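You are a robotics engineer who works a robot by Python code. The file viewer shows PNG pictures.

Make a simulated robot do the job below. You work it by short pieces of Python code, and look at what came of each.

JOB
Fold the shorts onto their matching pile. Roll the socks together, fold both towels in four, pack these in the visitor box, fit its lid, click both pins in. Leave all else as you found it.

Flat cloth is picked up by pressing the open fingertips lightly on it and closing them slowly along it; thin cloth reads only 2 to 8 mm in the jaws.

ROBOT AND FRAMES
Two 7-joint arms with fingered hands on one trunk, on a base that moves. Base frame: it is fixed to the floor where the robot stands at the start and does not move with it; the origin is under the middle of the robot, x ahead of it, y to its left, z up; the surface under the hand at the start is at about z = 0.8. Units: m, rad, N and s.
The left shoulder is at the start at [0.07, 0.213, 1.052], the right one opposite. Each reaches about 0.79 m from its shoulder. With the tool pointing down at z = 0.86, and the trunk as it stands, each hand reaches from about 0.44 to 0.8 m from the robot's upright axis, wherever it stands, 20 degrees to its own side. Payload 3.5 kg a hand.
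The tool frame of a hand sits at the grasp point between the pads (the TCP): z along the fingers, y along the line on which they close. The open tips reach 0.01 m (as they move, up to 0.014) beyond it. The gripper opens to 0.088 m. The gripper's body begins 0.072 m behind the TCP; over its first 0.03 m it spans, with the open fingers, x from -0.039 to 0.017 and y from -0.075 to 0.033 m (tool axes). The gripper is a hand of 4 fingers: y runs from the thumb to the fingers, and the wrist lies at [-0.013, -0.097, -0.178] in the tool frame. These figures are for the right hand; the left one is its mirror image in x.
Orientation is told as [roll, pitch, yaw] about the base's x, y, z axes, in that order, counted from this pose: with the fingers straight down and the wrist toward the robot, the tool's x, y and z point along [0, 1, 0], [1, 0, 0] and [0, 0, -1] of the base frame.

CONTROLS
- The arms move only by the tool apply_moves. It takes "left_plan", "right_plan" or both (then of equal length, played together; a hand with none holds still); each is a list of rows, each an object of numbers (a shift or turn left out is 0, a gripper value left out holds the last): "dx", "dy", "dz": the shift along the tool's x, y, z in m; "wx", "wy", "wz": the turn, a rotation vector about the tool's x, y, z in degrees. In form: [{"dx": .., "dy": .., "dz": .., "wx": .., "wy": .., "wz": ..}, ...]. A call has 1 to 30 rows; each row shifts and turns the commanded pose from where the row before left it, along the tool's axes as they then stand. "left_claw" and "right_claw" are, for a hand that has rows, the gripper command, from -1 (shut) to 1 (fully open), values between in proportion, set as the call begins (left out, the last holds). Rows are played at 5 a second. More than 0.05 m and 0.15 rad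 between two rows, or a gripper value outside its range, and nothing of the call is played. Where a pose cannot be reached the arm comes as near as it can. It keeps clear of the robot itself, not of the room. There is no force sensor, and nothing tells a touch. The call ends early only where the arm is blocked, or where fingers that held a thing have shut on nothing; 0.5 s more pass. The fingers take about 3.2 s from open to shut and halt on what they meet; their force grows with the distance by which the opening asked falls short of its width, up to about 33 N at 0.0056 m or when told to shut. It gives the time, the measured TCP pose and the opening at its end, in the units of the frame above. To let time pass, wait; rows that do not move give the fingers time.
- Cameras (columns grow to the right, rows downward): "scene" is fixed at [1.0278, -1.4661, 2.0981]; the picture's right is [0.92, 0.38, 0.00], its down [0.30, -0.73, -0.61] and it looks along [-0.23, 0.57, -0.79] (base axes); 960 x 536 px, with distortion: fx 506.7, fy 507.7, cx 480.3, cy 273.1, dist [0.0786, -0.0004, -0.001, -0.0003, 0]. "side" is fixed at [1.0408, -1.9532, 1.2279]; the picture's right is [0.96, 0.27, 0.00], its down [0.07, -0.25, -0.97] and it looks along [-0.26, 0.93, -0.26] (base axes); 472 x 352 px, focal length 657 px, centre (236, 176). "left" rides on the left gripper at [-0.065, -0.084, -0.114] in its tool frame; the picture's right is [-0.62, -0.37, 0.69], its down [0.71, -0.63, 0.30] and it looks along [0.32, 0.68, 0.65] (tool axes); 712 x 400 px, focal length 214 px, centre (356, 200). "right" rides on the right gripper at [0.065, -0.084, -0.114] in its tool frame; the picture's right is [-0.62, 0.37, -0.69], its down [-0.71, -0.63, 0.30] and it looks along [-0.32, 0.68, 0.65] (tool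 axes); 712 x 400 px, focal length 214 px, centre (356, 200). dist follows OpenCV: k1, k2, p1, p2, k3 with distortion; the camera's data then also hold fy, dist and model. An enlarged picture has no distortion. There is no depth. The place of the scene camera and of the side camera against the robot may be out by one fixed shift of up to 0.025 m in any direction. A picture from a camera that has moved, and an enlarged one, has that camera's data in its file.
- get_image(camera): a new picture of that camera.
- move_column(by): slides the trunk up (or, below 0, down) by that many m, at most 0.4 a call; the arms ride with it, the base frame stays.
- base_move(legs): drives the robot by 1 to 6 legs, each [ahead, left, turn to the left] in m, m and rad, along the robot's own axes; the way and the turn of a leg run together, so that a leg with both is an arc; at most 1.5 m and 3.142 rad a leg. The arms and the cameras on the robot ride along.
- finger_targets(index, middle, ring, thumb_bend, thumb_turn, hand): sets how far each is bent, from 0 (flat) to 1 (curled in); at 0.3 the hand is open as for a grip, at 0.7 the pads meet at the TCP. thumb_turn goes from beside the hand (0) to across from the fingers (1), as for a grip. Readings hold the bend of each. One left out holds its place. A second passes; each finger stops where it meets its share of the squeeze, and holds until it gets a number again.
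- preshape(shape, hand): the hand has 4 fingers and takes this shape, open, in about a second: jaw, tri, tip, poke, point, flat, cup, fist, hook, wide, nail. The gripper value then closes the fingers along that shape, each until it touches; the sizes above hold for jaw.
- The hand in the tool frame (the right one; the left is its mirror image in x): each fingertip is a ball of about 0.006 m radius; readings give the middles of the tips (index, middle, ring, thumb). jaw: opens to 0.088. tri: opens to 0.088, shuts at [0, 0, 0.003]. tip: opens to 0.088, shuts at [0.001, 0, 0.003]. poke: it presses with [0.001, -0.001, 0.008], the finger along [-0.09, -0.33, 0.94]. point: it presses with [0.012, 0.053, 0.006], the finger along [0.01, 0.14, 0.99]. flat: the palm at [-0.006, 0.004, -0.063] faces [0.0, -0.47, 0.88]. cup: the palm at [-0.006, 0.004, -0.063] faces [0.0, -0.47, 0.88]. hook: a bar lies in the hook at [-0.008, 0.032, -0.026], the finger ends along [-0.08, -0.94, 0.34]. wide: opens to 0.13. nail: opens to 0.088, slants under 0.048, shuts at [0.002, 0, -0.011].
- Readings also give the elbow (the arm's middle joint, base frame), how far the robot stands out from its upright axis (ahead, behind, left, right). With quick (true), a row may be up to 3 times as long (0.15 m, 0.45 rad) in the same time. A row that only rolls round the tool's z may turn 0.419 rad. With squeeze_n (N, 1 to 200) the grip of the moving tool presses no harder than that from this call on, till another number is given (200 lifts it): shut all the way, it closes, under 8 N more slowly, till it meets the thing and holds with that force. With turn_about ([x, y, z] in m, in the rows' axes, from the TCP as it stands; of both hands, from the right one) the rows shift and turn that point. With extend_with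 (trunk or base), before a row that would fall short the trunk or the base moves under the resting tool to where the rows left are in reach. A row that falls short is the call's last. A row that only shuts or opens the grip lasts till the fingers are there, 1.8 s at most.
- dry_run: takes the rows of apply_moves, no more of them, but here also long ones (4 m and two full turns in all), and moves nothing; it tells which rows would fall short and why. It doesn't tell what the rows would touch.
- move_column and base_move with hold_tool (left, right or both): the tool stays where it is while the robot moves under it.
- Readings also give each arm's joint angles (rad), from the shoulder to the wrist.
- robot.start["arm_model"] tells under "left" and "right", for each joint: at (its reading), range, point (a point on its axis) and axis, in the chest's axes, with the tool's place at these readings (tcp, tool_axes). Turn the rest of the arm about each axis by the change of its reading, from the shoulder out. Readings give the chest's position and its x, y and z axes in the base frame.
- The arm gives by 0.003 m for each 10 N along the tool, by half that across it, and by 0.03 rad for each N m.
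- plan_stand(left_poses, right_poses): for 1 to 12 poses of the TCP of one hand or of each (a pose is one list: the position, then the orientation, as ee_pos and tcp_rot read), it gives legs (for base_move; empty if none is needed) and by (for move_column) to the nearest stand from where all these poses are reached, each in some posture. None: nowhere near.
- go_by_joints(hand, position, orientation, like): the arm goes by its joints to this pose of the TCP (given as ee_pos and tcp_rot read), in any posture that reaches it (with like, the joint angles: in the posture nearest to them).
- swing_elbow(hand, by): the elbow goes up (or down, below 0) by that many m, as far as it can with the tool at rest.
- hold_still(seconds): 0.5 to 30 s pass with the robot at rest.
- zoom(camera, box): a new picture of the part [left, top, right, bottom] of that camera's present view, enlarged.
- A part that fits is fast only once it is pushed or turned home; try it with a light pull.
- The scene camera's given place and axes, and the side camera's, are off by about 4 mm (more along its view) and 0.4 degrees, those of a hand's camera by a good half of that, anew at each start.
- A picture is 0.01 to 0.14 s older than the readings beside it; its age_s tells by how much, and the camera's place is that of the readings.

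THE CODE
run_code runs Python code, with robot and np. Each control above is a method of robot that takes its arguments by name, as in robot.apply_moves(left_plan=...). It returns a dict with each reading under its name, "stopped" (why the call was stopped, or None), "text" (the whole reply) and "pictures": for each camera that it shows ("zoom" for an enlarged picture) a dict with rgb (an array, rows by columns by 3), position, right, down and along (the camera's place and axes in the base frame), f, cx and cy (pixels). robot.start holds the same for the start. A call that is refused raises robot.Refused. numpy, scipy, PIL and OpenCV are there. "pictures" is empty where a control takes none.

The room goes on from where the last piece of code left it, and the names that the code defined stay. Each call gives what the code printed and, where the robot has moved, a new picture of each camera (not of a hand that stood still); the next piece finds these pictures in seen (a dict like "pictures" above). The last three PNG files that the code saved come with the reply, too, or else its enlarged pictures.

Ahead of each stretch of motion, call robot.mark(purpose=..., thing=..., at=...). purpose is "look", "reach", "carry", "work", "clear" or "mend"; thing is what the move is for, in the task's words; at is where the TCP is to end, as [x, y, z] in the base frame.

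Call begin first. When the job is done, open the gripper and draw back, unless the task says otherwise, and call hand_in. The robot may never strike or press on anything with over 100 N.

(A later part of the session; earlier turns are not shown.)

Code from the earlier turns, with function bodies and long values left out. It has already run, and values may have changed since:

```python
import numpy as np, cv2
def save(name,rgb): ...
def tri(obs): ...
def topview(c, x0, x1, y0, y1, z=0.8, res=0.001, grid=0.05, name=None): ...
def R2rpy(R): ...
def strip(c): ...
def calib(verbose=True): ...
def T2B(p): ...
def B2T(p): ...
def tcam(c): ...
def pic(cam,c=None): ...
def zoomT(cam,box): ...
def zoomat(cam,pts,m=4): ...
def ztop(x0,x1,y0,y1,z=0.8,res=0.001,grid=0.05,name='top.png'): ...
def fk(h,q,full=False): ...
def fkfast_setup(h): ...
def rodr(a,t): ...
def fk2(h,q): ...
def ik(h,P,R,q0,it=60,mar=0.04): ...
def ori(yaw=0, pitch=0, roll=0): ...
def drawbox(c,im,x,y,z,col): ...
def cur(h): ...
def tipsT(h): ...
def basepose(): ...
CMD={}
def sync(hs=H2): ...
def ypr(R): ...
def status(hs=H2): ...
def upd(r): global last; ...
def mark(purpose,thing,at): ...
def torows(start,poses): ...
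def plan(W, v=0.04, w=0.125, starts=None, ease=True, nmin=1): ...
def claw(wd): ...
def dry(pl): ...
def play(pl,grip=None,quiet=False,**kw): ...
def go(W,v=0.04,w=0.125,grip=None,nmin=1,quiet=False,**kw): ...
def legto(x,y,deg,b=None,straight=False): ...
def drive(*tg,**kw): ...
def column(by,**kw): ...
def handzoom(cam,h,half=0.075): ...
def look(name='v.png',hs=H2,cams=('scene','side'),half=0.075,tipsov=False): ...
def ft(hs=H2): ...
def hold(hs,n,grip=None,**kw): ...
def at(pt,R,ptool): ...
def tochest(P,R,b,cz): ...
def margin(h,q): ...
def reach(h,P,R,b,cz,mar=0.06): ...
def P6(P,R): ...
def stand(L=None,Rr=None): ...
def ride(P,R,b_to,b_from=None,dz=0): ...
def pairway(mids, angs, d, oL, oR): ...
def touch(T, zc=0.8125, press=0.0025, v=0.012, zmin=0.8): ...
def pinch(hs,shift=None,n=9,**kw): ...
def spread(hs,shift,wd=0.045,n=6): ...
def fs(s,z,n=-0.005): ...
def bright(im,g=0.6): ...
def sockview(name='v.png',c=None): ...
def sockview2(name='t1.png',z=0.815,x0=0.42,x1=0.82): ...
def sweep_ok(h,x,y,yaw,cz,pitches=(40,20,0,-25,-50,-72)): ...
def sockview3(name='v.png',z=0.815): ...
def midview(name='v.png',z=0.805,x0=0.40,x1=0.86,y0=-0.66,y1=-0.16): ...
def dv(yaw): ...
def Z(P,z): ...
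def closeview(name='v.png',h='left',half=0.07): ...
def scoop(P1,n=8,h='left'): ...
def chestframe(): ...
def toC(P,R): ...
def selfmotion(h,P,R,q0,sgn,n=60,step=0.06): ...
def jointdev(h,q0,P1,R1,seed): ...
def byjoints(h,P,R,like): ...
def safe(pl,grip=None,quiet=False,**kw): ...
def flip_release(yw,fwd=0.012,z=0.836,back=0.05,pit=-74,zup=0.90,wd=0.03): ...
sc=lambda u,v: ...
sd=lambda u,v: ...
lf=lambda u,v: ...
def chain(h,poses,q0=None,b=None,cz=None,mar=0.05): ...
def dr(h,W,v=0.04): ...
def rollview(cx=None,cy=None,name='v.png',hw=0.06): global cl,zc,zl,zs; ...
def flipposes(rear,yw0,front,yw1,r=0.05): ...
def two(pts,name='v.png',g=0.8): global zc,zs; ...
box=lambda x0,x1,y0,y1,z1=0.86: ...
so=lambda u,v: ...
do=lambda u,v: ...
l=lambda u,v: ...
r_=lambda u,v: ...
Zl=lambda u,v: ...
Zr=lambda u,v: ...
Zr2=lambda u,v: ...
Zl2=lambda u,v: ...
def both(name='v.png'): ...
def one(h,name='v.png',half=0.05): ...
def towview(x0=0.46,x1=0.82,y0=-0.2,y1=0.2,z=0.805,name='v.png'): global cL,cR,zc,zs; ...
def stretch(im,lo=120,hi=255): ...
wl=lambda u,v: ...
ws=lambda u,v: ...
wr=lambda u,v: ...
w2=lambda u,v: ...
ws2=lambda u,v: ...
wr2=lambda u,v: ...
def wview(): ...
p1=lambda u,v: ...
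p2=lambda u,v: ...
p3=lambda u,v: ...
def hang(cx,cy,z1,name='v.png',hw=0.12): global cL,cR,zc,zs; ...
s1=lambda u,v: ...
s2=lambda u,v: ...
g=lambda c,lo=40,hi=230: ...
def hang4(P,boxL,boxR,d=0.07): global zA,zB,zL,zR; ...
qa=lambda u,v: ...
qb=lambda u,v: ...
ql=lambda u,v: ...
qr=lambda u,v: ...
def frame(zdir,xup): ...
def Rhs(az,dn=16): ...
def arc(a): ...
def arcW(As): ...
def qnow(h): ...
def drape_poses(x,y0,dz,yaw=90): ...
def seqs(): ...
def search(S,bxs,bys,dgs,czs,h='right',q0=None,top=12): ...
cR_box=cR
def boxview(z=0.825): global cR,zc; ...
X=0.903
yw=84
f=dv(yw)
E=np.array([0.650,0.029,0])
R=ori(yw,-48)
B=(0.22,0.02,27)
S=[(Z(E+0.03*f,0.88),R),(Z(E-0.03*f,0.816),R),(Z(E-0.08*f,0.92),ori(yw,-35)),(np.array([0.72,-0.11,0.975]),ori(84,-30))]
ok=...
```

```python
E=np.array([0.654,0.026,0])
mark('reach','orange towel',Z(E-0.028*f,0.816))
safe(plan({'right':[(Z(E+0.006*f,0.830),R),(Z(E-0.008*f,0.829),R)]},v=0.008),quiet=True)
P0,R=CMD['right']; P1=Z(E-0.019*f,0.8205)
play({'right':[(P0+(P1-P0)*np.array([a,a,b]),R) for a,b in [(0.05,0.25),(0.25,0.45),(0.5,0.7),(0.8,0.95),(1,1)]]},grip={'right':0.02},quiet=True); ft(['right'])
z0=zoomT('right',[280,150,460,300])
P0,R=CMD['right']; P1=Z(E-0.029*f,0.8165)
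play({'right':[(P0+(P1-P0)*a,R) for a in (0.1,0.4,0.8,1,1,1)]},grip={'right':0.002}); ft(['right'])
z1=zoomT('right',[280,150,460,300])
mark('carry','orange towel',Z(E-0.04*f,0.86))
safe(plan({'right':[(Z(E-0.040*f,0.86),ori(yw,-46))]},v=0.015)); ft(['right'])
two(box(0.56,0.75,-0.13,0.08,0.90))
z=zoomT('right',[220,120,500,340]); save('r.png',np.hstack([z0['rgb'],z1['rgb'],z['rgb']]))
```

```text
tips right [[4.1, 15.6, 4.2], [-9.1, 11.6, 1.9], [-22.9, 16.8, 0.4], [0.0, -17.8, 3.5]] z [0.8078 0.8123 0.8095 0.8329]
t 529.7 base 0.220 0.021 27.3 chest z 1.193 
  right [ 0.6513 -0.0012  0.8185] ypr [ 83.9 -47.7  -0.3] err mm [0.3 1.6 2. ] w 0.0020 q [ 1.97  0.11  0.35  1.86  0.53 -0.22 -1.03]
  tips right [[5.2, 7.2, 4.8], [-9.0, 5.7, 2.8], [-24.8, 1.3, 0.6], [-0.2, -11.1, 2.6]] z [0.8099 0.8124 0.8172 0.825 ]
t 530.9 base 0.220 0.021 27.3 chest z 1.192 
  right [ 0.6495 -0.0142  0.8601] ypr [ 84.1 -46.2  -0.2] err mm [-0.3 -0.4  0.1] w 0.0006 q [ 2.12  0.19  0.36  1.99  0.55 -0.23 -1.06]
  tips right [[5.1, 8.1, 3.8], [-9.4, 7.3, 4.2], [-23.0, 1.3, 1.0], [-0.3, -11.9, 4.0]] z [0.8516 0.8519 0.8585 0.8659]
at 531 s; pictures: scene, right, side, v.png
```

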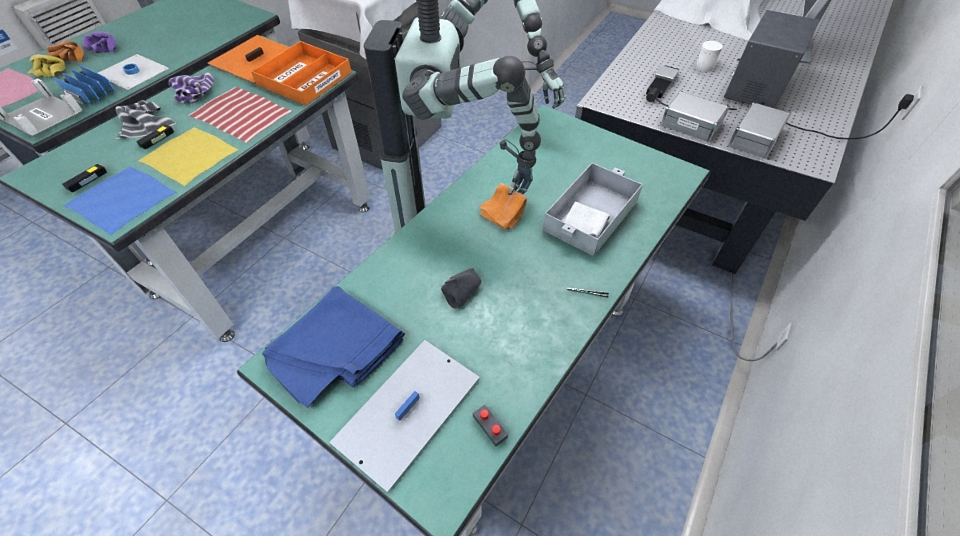

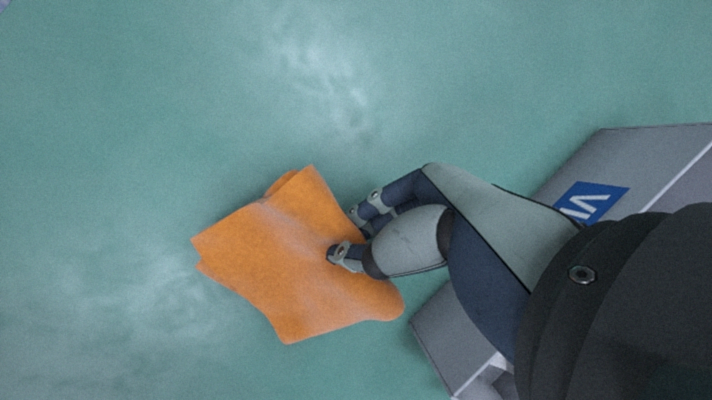

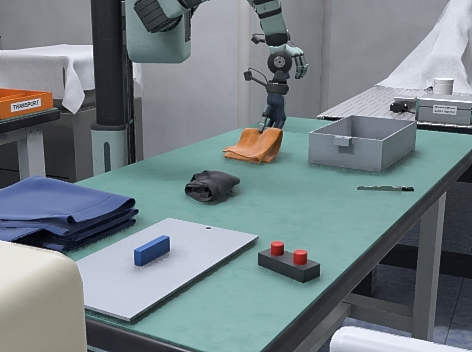

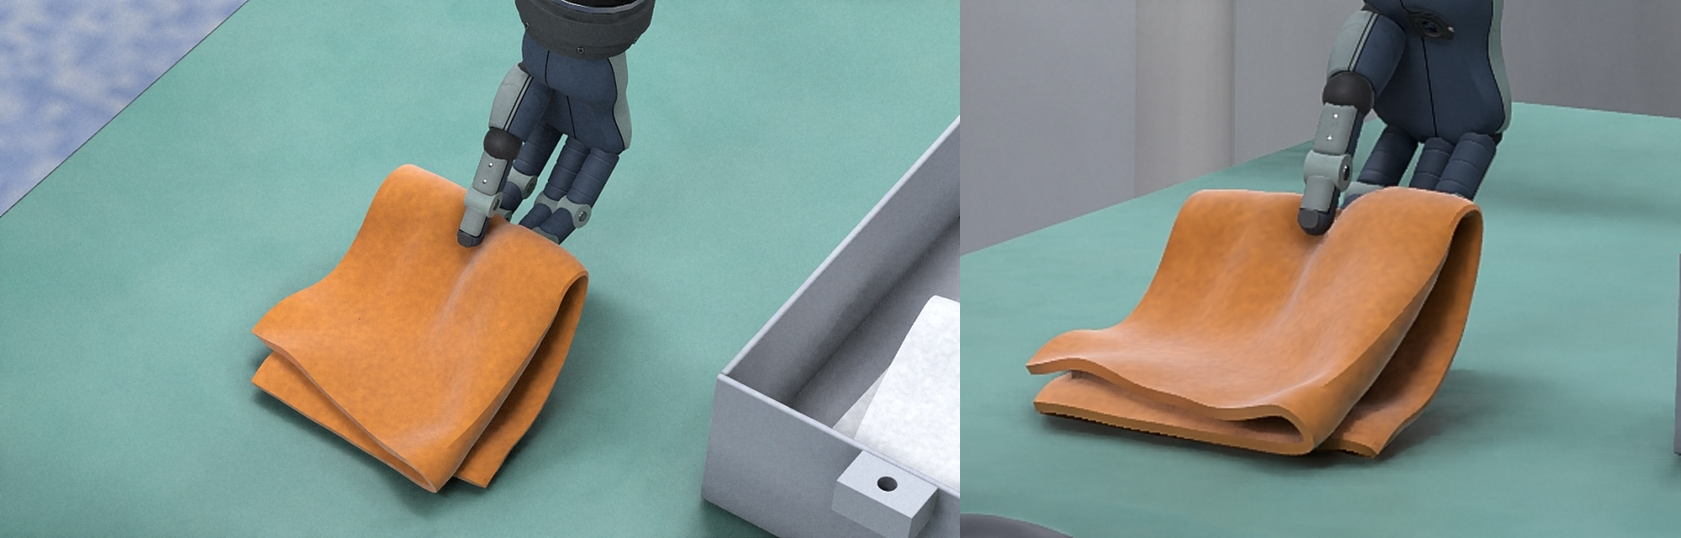

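```python
mark('carry','orange towel',(0.73,-0.115,0.968))
safe(plan({'right':[(Z(E-0.078*f,0.915),ori(yw,-40)),((0.67,-0.085,0.958),ori(84,-36)),((0.73,-0.115,0.968),ori(84,-36))]},v=0.02)); ft(['right'])
two(box(0.63,0.83,-0.22,-0.02,0.99))
save('h.png',cv2.resize(pic('right')['rgb'],(1424,800)))
```

```text
t 534.3 base 0.220 0.021 27.3 chest z 1.193 
  right [ 0.7295 -0.1158  0.9672] ypr [ 84.  -36.1   0.2] err mm [-0.5 -0.8 -0.8] w 0.0007 q [ 2.57  0.55  0.06  1.98  0.54 -0.46 -1.53]
  tips right [[5.1, 8.1, 3.8], [-9.4, 7.3, 4.2], [-23.0, 1.3, 1.0], [-0.3, -11.9, 4.0]] z [0.9594 0.9595 0.9656 0.971 ]
at 535 s; pictures: scene, right, side, v.png, h.png
```

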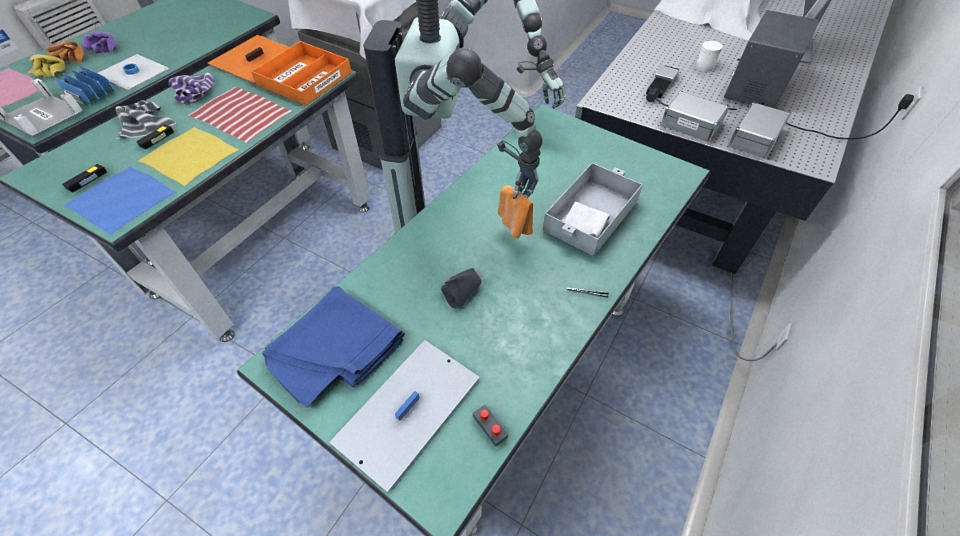

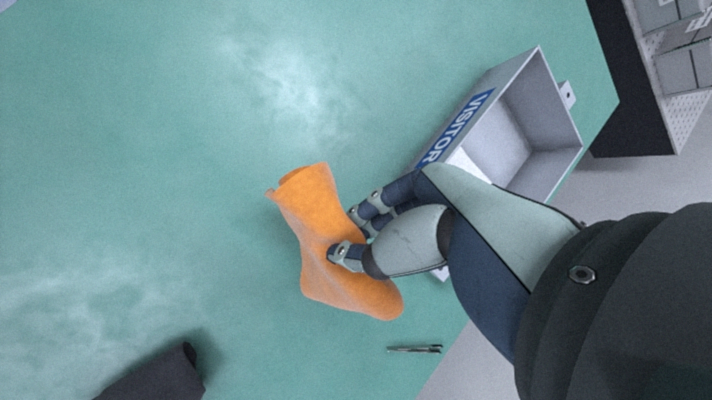

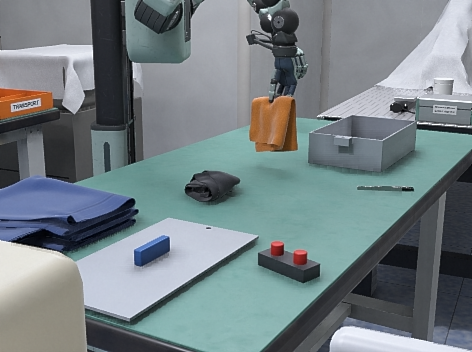

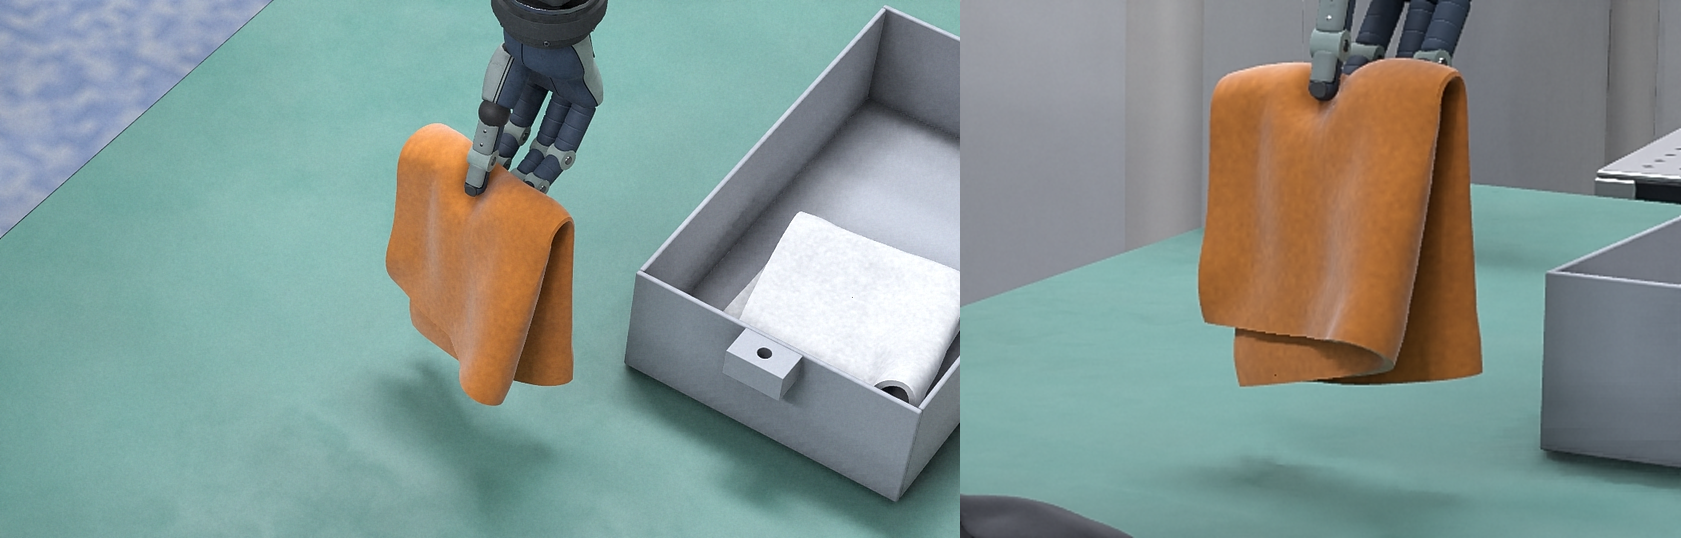

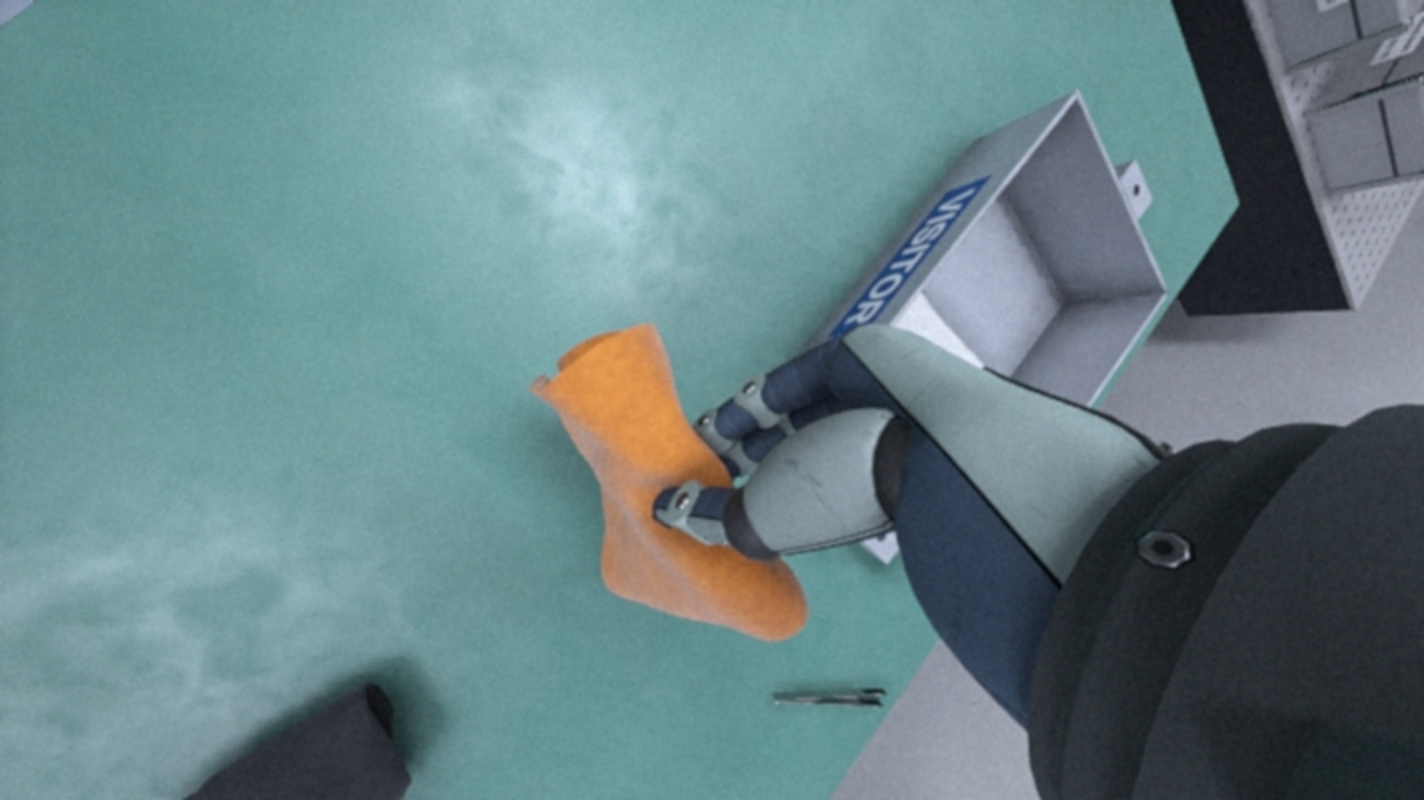

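```python
for a,b in [((572,381),(1482,372)),((497,404),(1392,368)),((386,268),(1200,315)),((412,322),(1238,385)),((571,220),(1460,72))]:
    print(tri([s1(*a),s2(*b)]))
B=(0.355,-0.02,34); X=0.900
W=[((X,-0.07,0.958),ori(90,-38)),((X,-0.02,0.952),ori(90,-43)),((X,0.025,0.935),ori(90,-47))]
for q,e in chain('right',W+[(np.array([X,0.10,0.85]),ori(90,-50)),(np.array([X,0.14,0.86]),ori(90,-44))],qnow('right'),B,1.193): print(q.round(2),round(e,4))
mark('carry','orange towel',(X,0.10,0.85))
drive(B)
safe(plan({'right':W},v=0.015)); ft(['right'])
two(box(0.80,1.01,-0.13,0.15,0.97))
save('h.png',cv2.resize(pic('right')['rgb'],(1424,800)))
```

```text
(array([ 0.81263836, -0.13020008,  0.85426669]), [np.float64(7.367673714732584e-05), np.float64(7.367673714741505e-05)])
(array([ 0.7915405 , -0.18089314,  0.86360035]), [np.float64(0.0016139728629773844), np.float64(0.0016139728629773584)])
(array([ 0.66788564, -0.12493354,  0.86279971]), [np.float64(0.0009599365661674402), np.float64(0.0009599365661673077)])
(array([ 0.69267064, -0.13142892,  0.83415924]), [np.float64(9.707156673916208e-05), np.float64(9.707156673912975e-05)])
(array([ 0.79895899, -0.13088155,  0.98509003]), [np.float64(0.0006757489216745689), np.float64(0.0006757489216744841)])
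[ 2.42  0.48  0.13  1.82  0.53 -0.53 -1.49] 0.0001
[ 2.29  0.31  0.23  1.68  0.58 -0.6  -1.39] 0.0003
[ 2.15  0.16  0.29  1.51  0.62 -0.68 -1.33] 0.0002
[ 1.78 -0.07  0.27  1.04  0.62 -0.81 -1.28] 0.0001
[ 1.79 -0.08  0.32  0.97  0.59 -0.82 -1.25] 0.0
t 537.4 base 0.356 -0.017 33.4 chest z 1.193 
  left [0.6525 0.3609 0.9767] ypr [-6.2  4.9 -0.1] err mm [0. 0. 0.] w 0.0288 q [ 2.44  0.7   0.36  2.22  0.14  0.17 -1.05]
  right [ 0.8762 -0.0983  0.9682] ypr [ 90.6 -36.1   0.2] err mm [0. 0. 0.] w 0.0008 q [ 2.57  0.55  0.06  1.98  0.54 -0.47 -1.52]
t 540.2 base 0.356 -0.017 33.4 chest z 1.193 
  right [0.8997 0.0255 0.9354] ypr [ 90.1 -46.8  -0. ] err mm [-0.3  0.5  0.4] w 0.0008 q [ 2.17  0.15  0.28  1.54  0.59 -0.68 -1.31]
  tips right [[5.1, 8.1, 3.8], [-9.7, 7.9, 4.1], [-23.2, -0.2, 1.4], [0.6, -12.2, 4.5]] z [0.9269 0.9268 0.9346 0.9412]
at 540 s; pictures: scene, right, left, side, v.png, h.png
```

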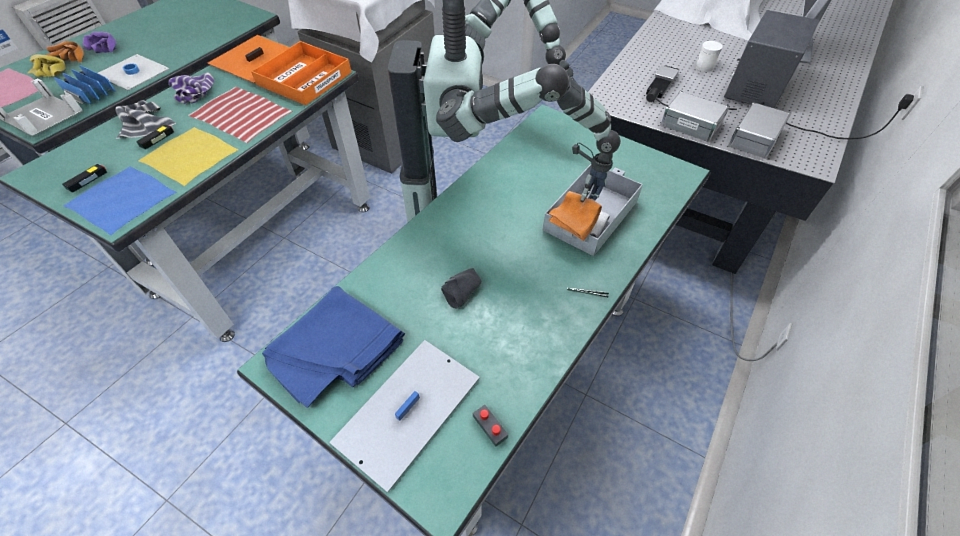

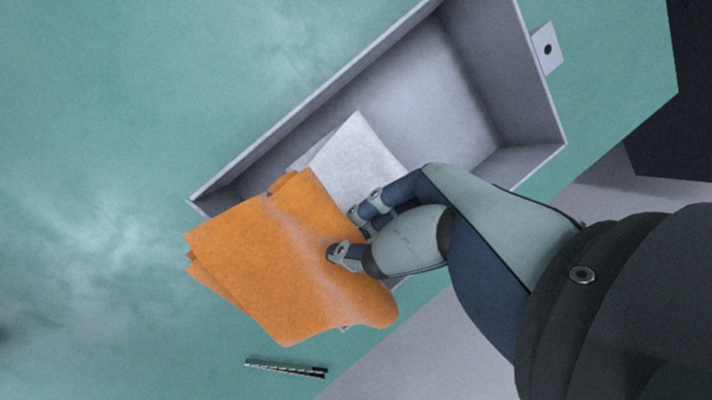

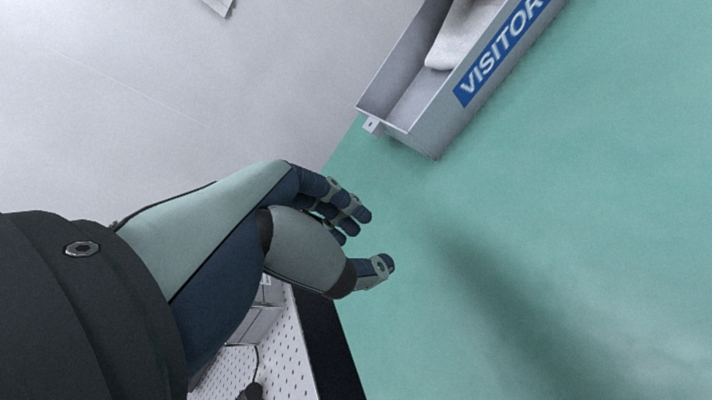

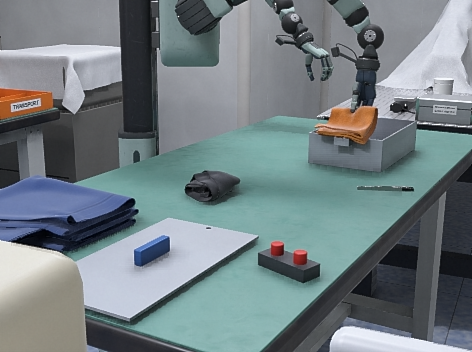

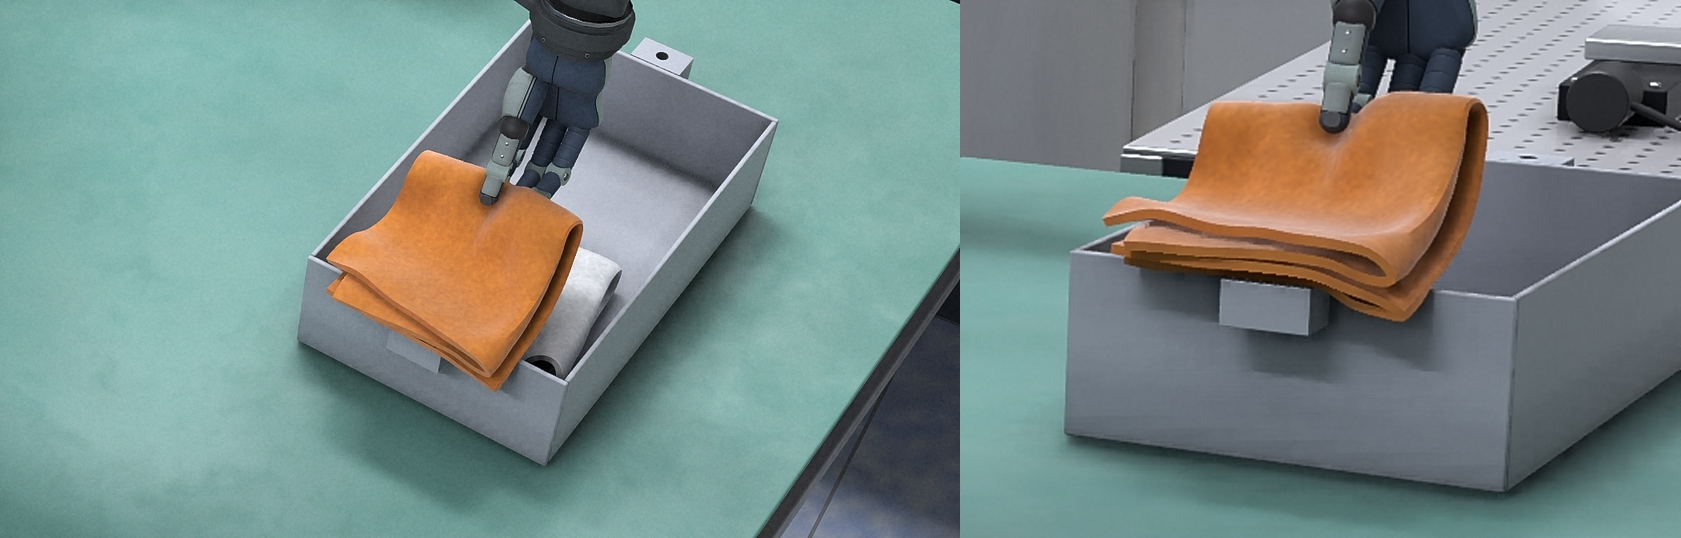

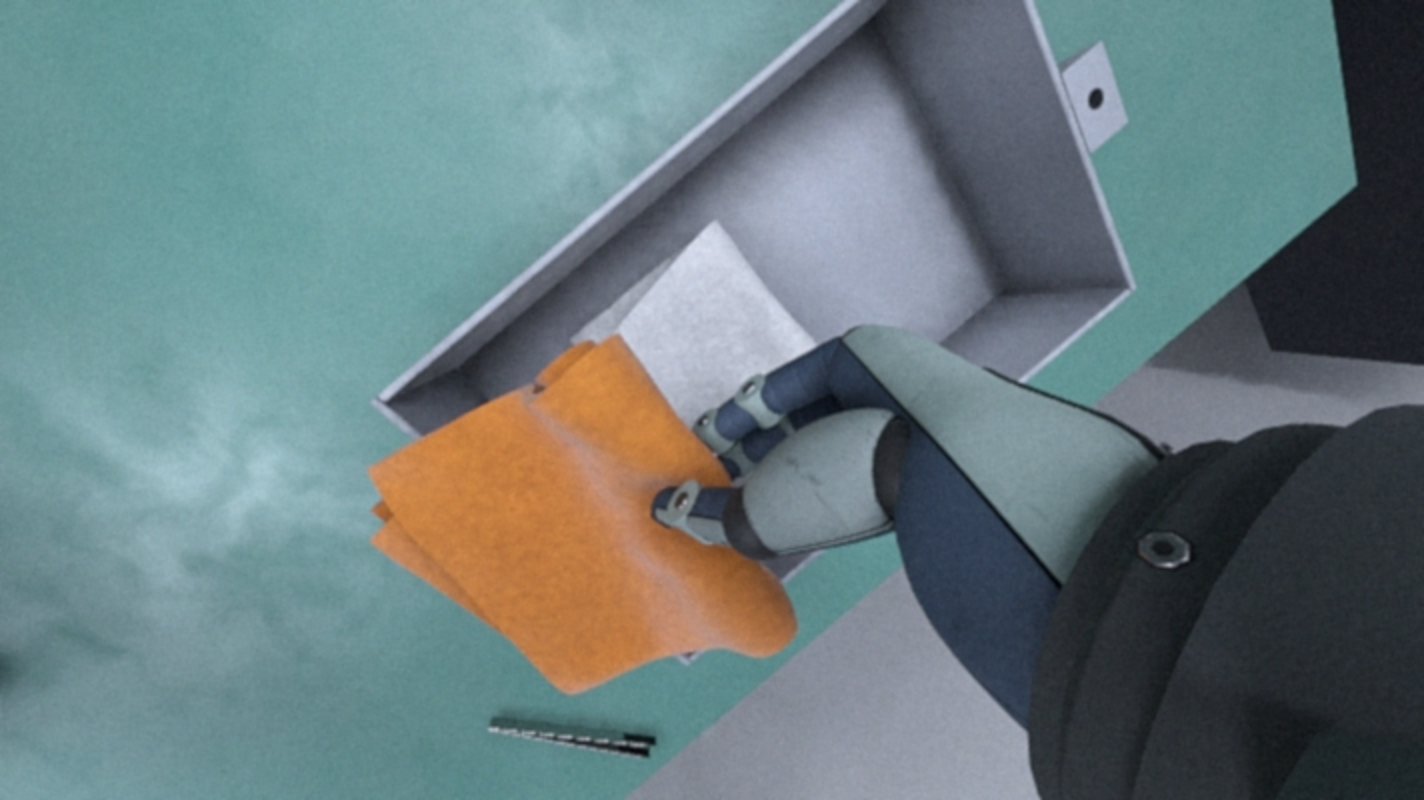

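```python
X=0.904
mark('carry','orange towel',(X,0.097,0.85))
W=[((X,0.055,0.908),ori(90,-50)),((X,0.082,0.878),ori(90,-52)),((X,0.097,0.85),ori(90,-54))]
safe(plan({'right':W},v=0.011)); ft(['right'])
boxview(0.84)
```

```text
t 543.1 base 0.356 -0.017 33.4 chest z 1.193 
  right [0.9038 0.0987 0.8501] ypr [ 89.6 -53.9  -0.4] err mm [-0.2  1.7  0.1] w 0.0008 q [ 1.76 -0.14  0.18  0.98  0.61 -0.89 -1.25]
  tips right [[5.1, 8.1, 3.8], [-9.7, 7.9, 4.1], [-23.2, -0.2, 1.4], [0.6, -12.2, 4.5]] z [0.8413 0.8413 0.8495 0.8573]
at 543 s; pictures: scene, right, side, v.png, h.png
```

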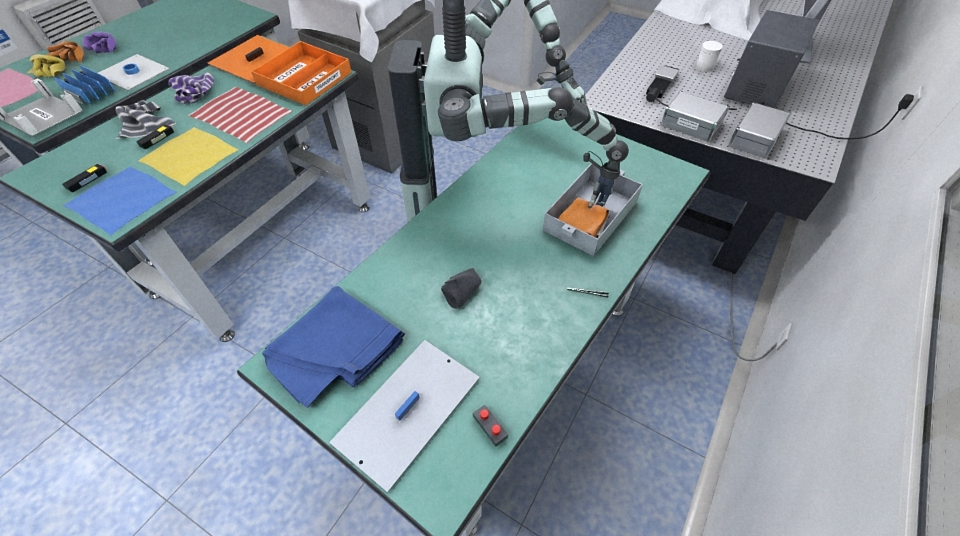

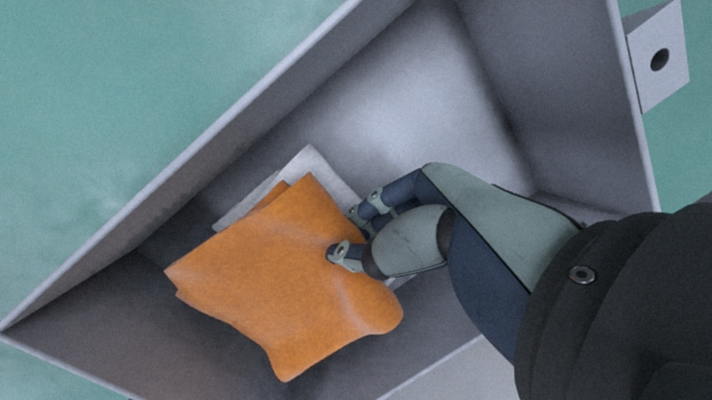

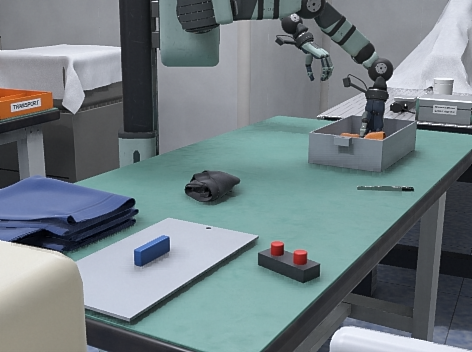

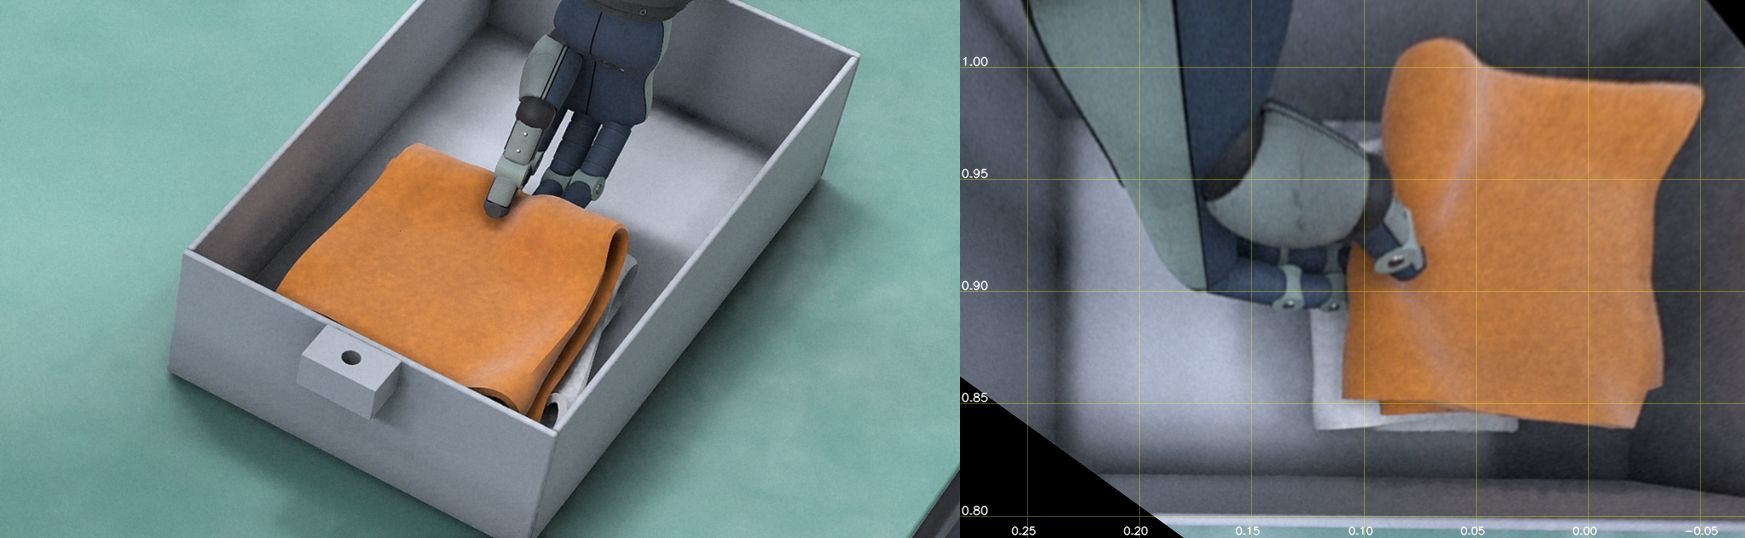

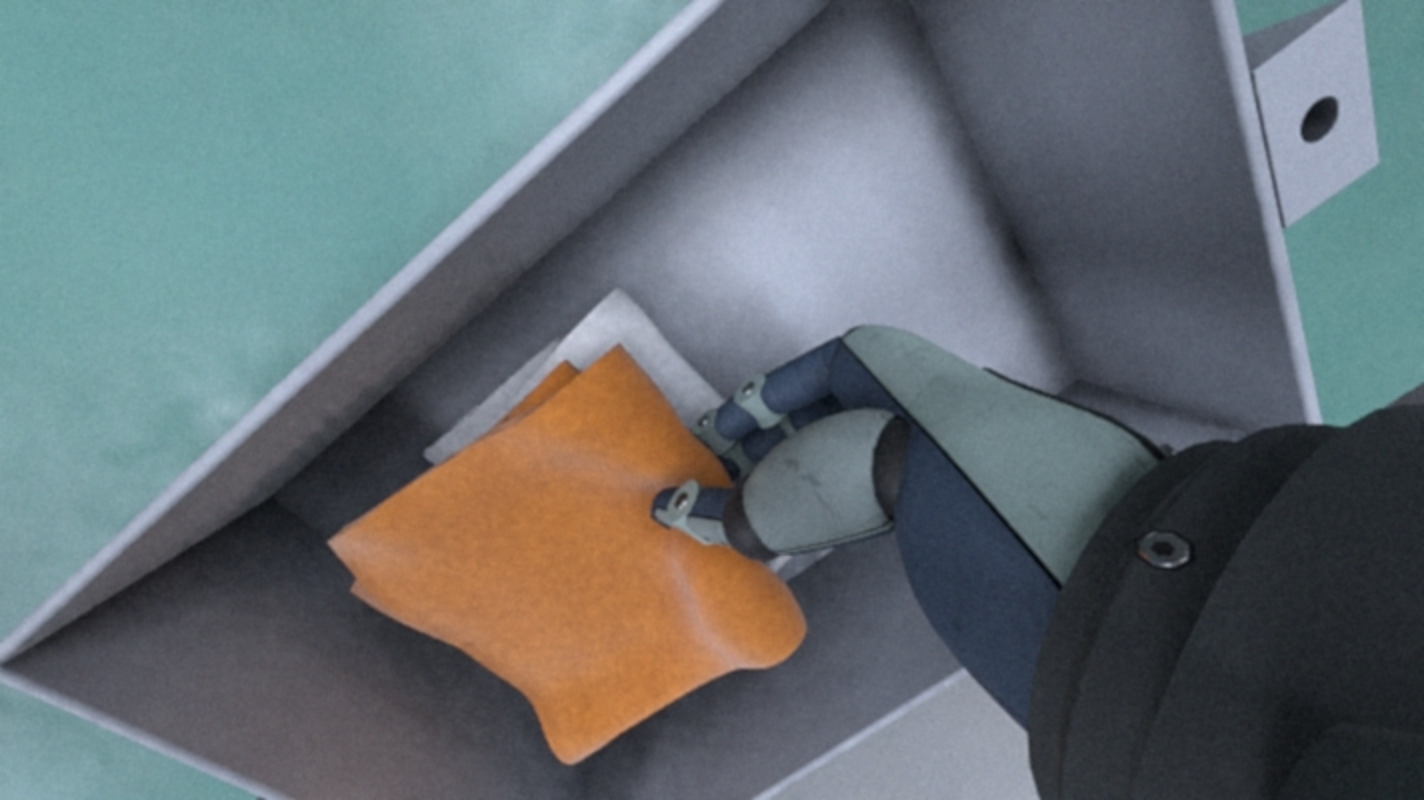

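```python
mark('clear','orange towel',(0.885,0.12,0.94))
P0,R=CMD['right']
play({'right':[(P0+np.array([0,0.002*a,0.0017*a]),R) for a in (0.5,1,2,3,4)]},grip={'right':0.028},quiet=True); ft(['right'])
W=[((X,0.132,0.860),ori(90,-48)),((X,0.142,0.88),ori(90,-42)),((0.885,0.12,0.94),ori(88,-32))]
safe(plan({'right':W},v=[0.011,0.015,0.025])); ft(['right'])
towview(0.78,1.04,-0.09,0.29,z=0.84)
pts=box(0.66,0.81,-0.50,-0.32,0.86)
a=zoomat('scene',pts,m=0); b=zoomat('side',pts,m=0)
def g(im): return (255*(im/255.)**0.6).astype(np.uint8)
save('k.png',np.hstack([g(cv2.resize(a['rgb'],(960,538))),g(cv2.resize(b['rgb'],(721,538),interpolation=cv2.INTER_CUBIC))]))
```

```text
tips right [[5.6, 20.6, 2.8], [-9.6, 19.4, 3.8], [-23.5, 19.9, 0.5], [-0.1, -21.3, 3.0]] z [0.8383 0.8387 0.8403 0.872 ]
t 547.4 base 0.356 -0.017 33.4 chest z 1.192 
  right [0.8851 0.1192 0.9398] ypr [ 88.1 -32.3  -0.1] err mm [ 0.1 -0.8 -0.2] w 0.0269 q [ 2.14  0.2   0.48  1.48  0.55 -0.6  -1.2 ]
  tips right [[5.6, 20.6, 2.8], [-9.6, 19.4, 3.8], [-23.5, 19.9, 0.5], [-0.1, -21.3, 3.0]] z [0.9264 0.9262 0.9288 0.9487]
at 547 s; pictures: scene, right, side, v.png, k.png
```

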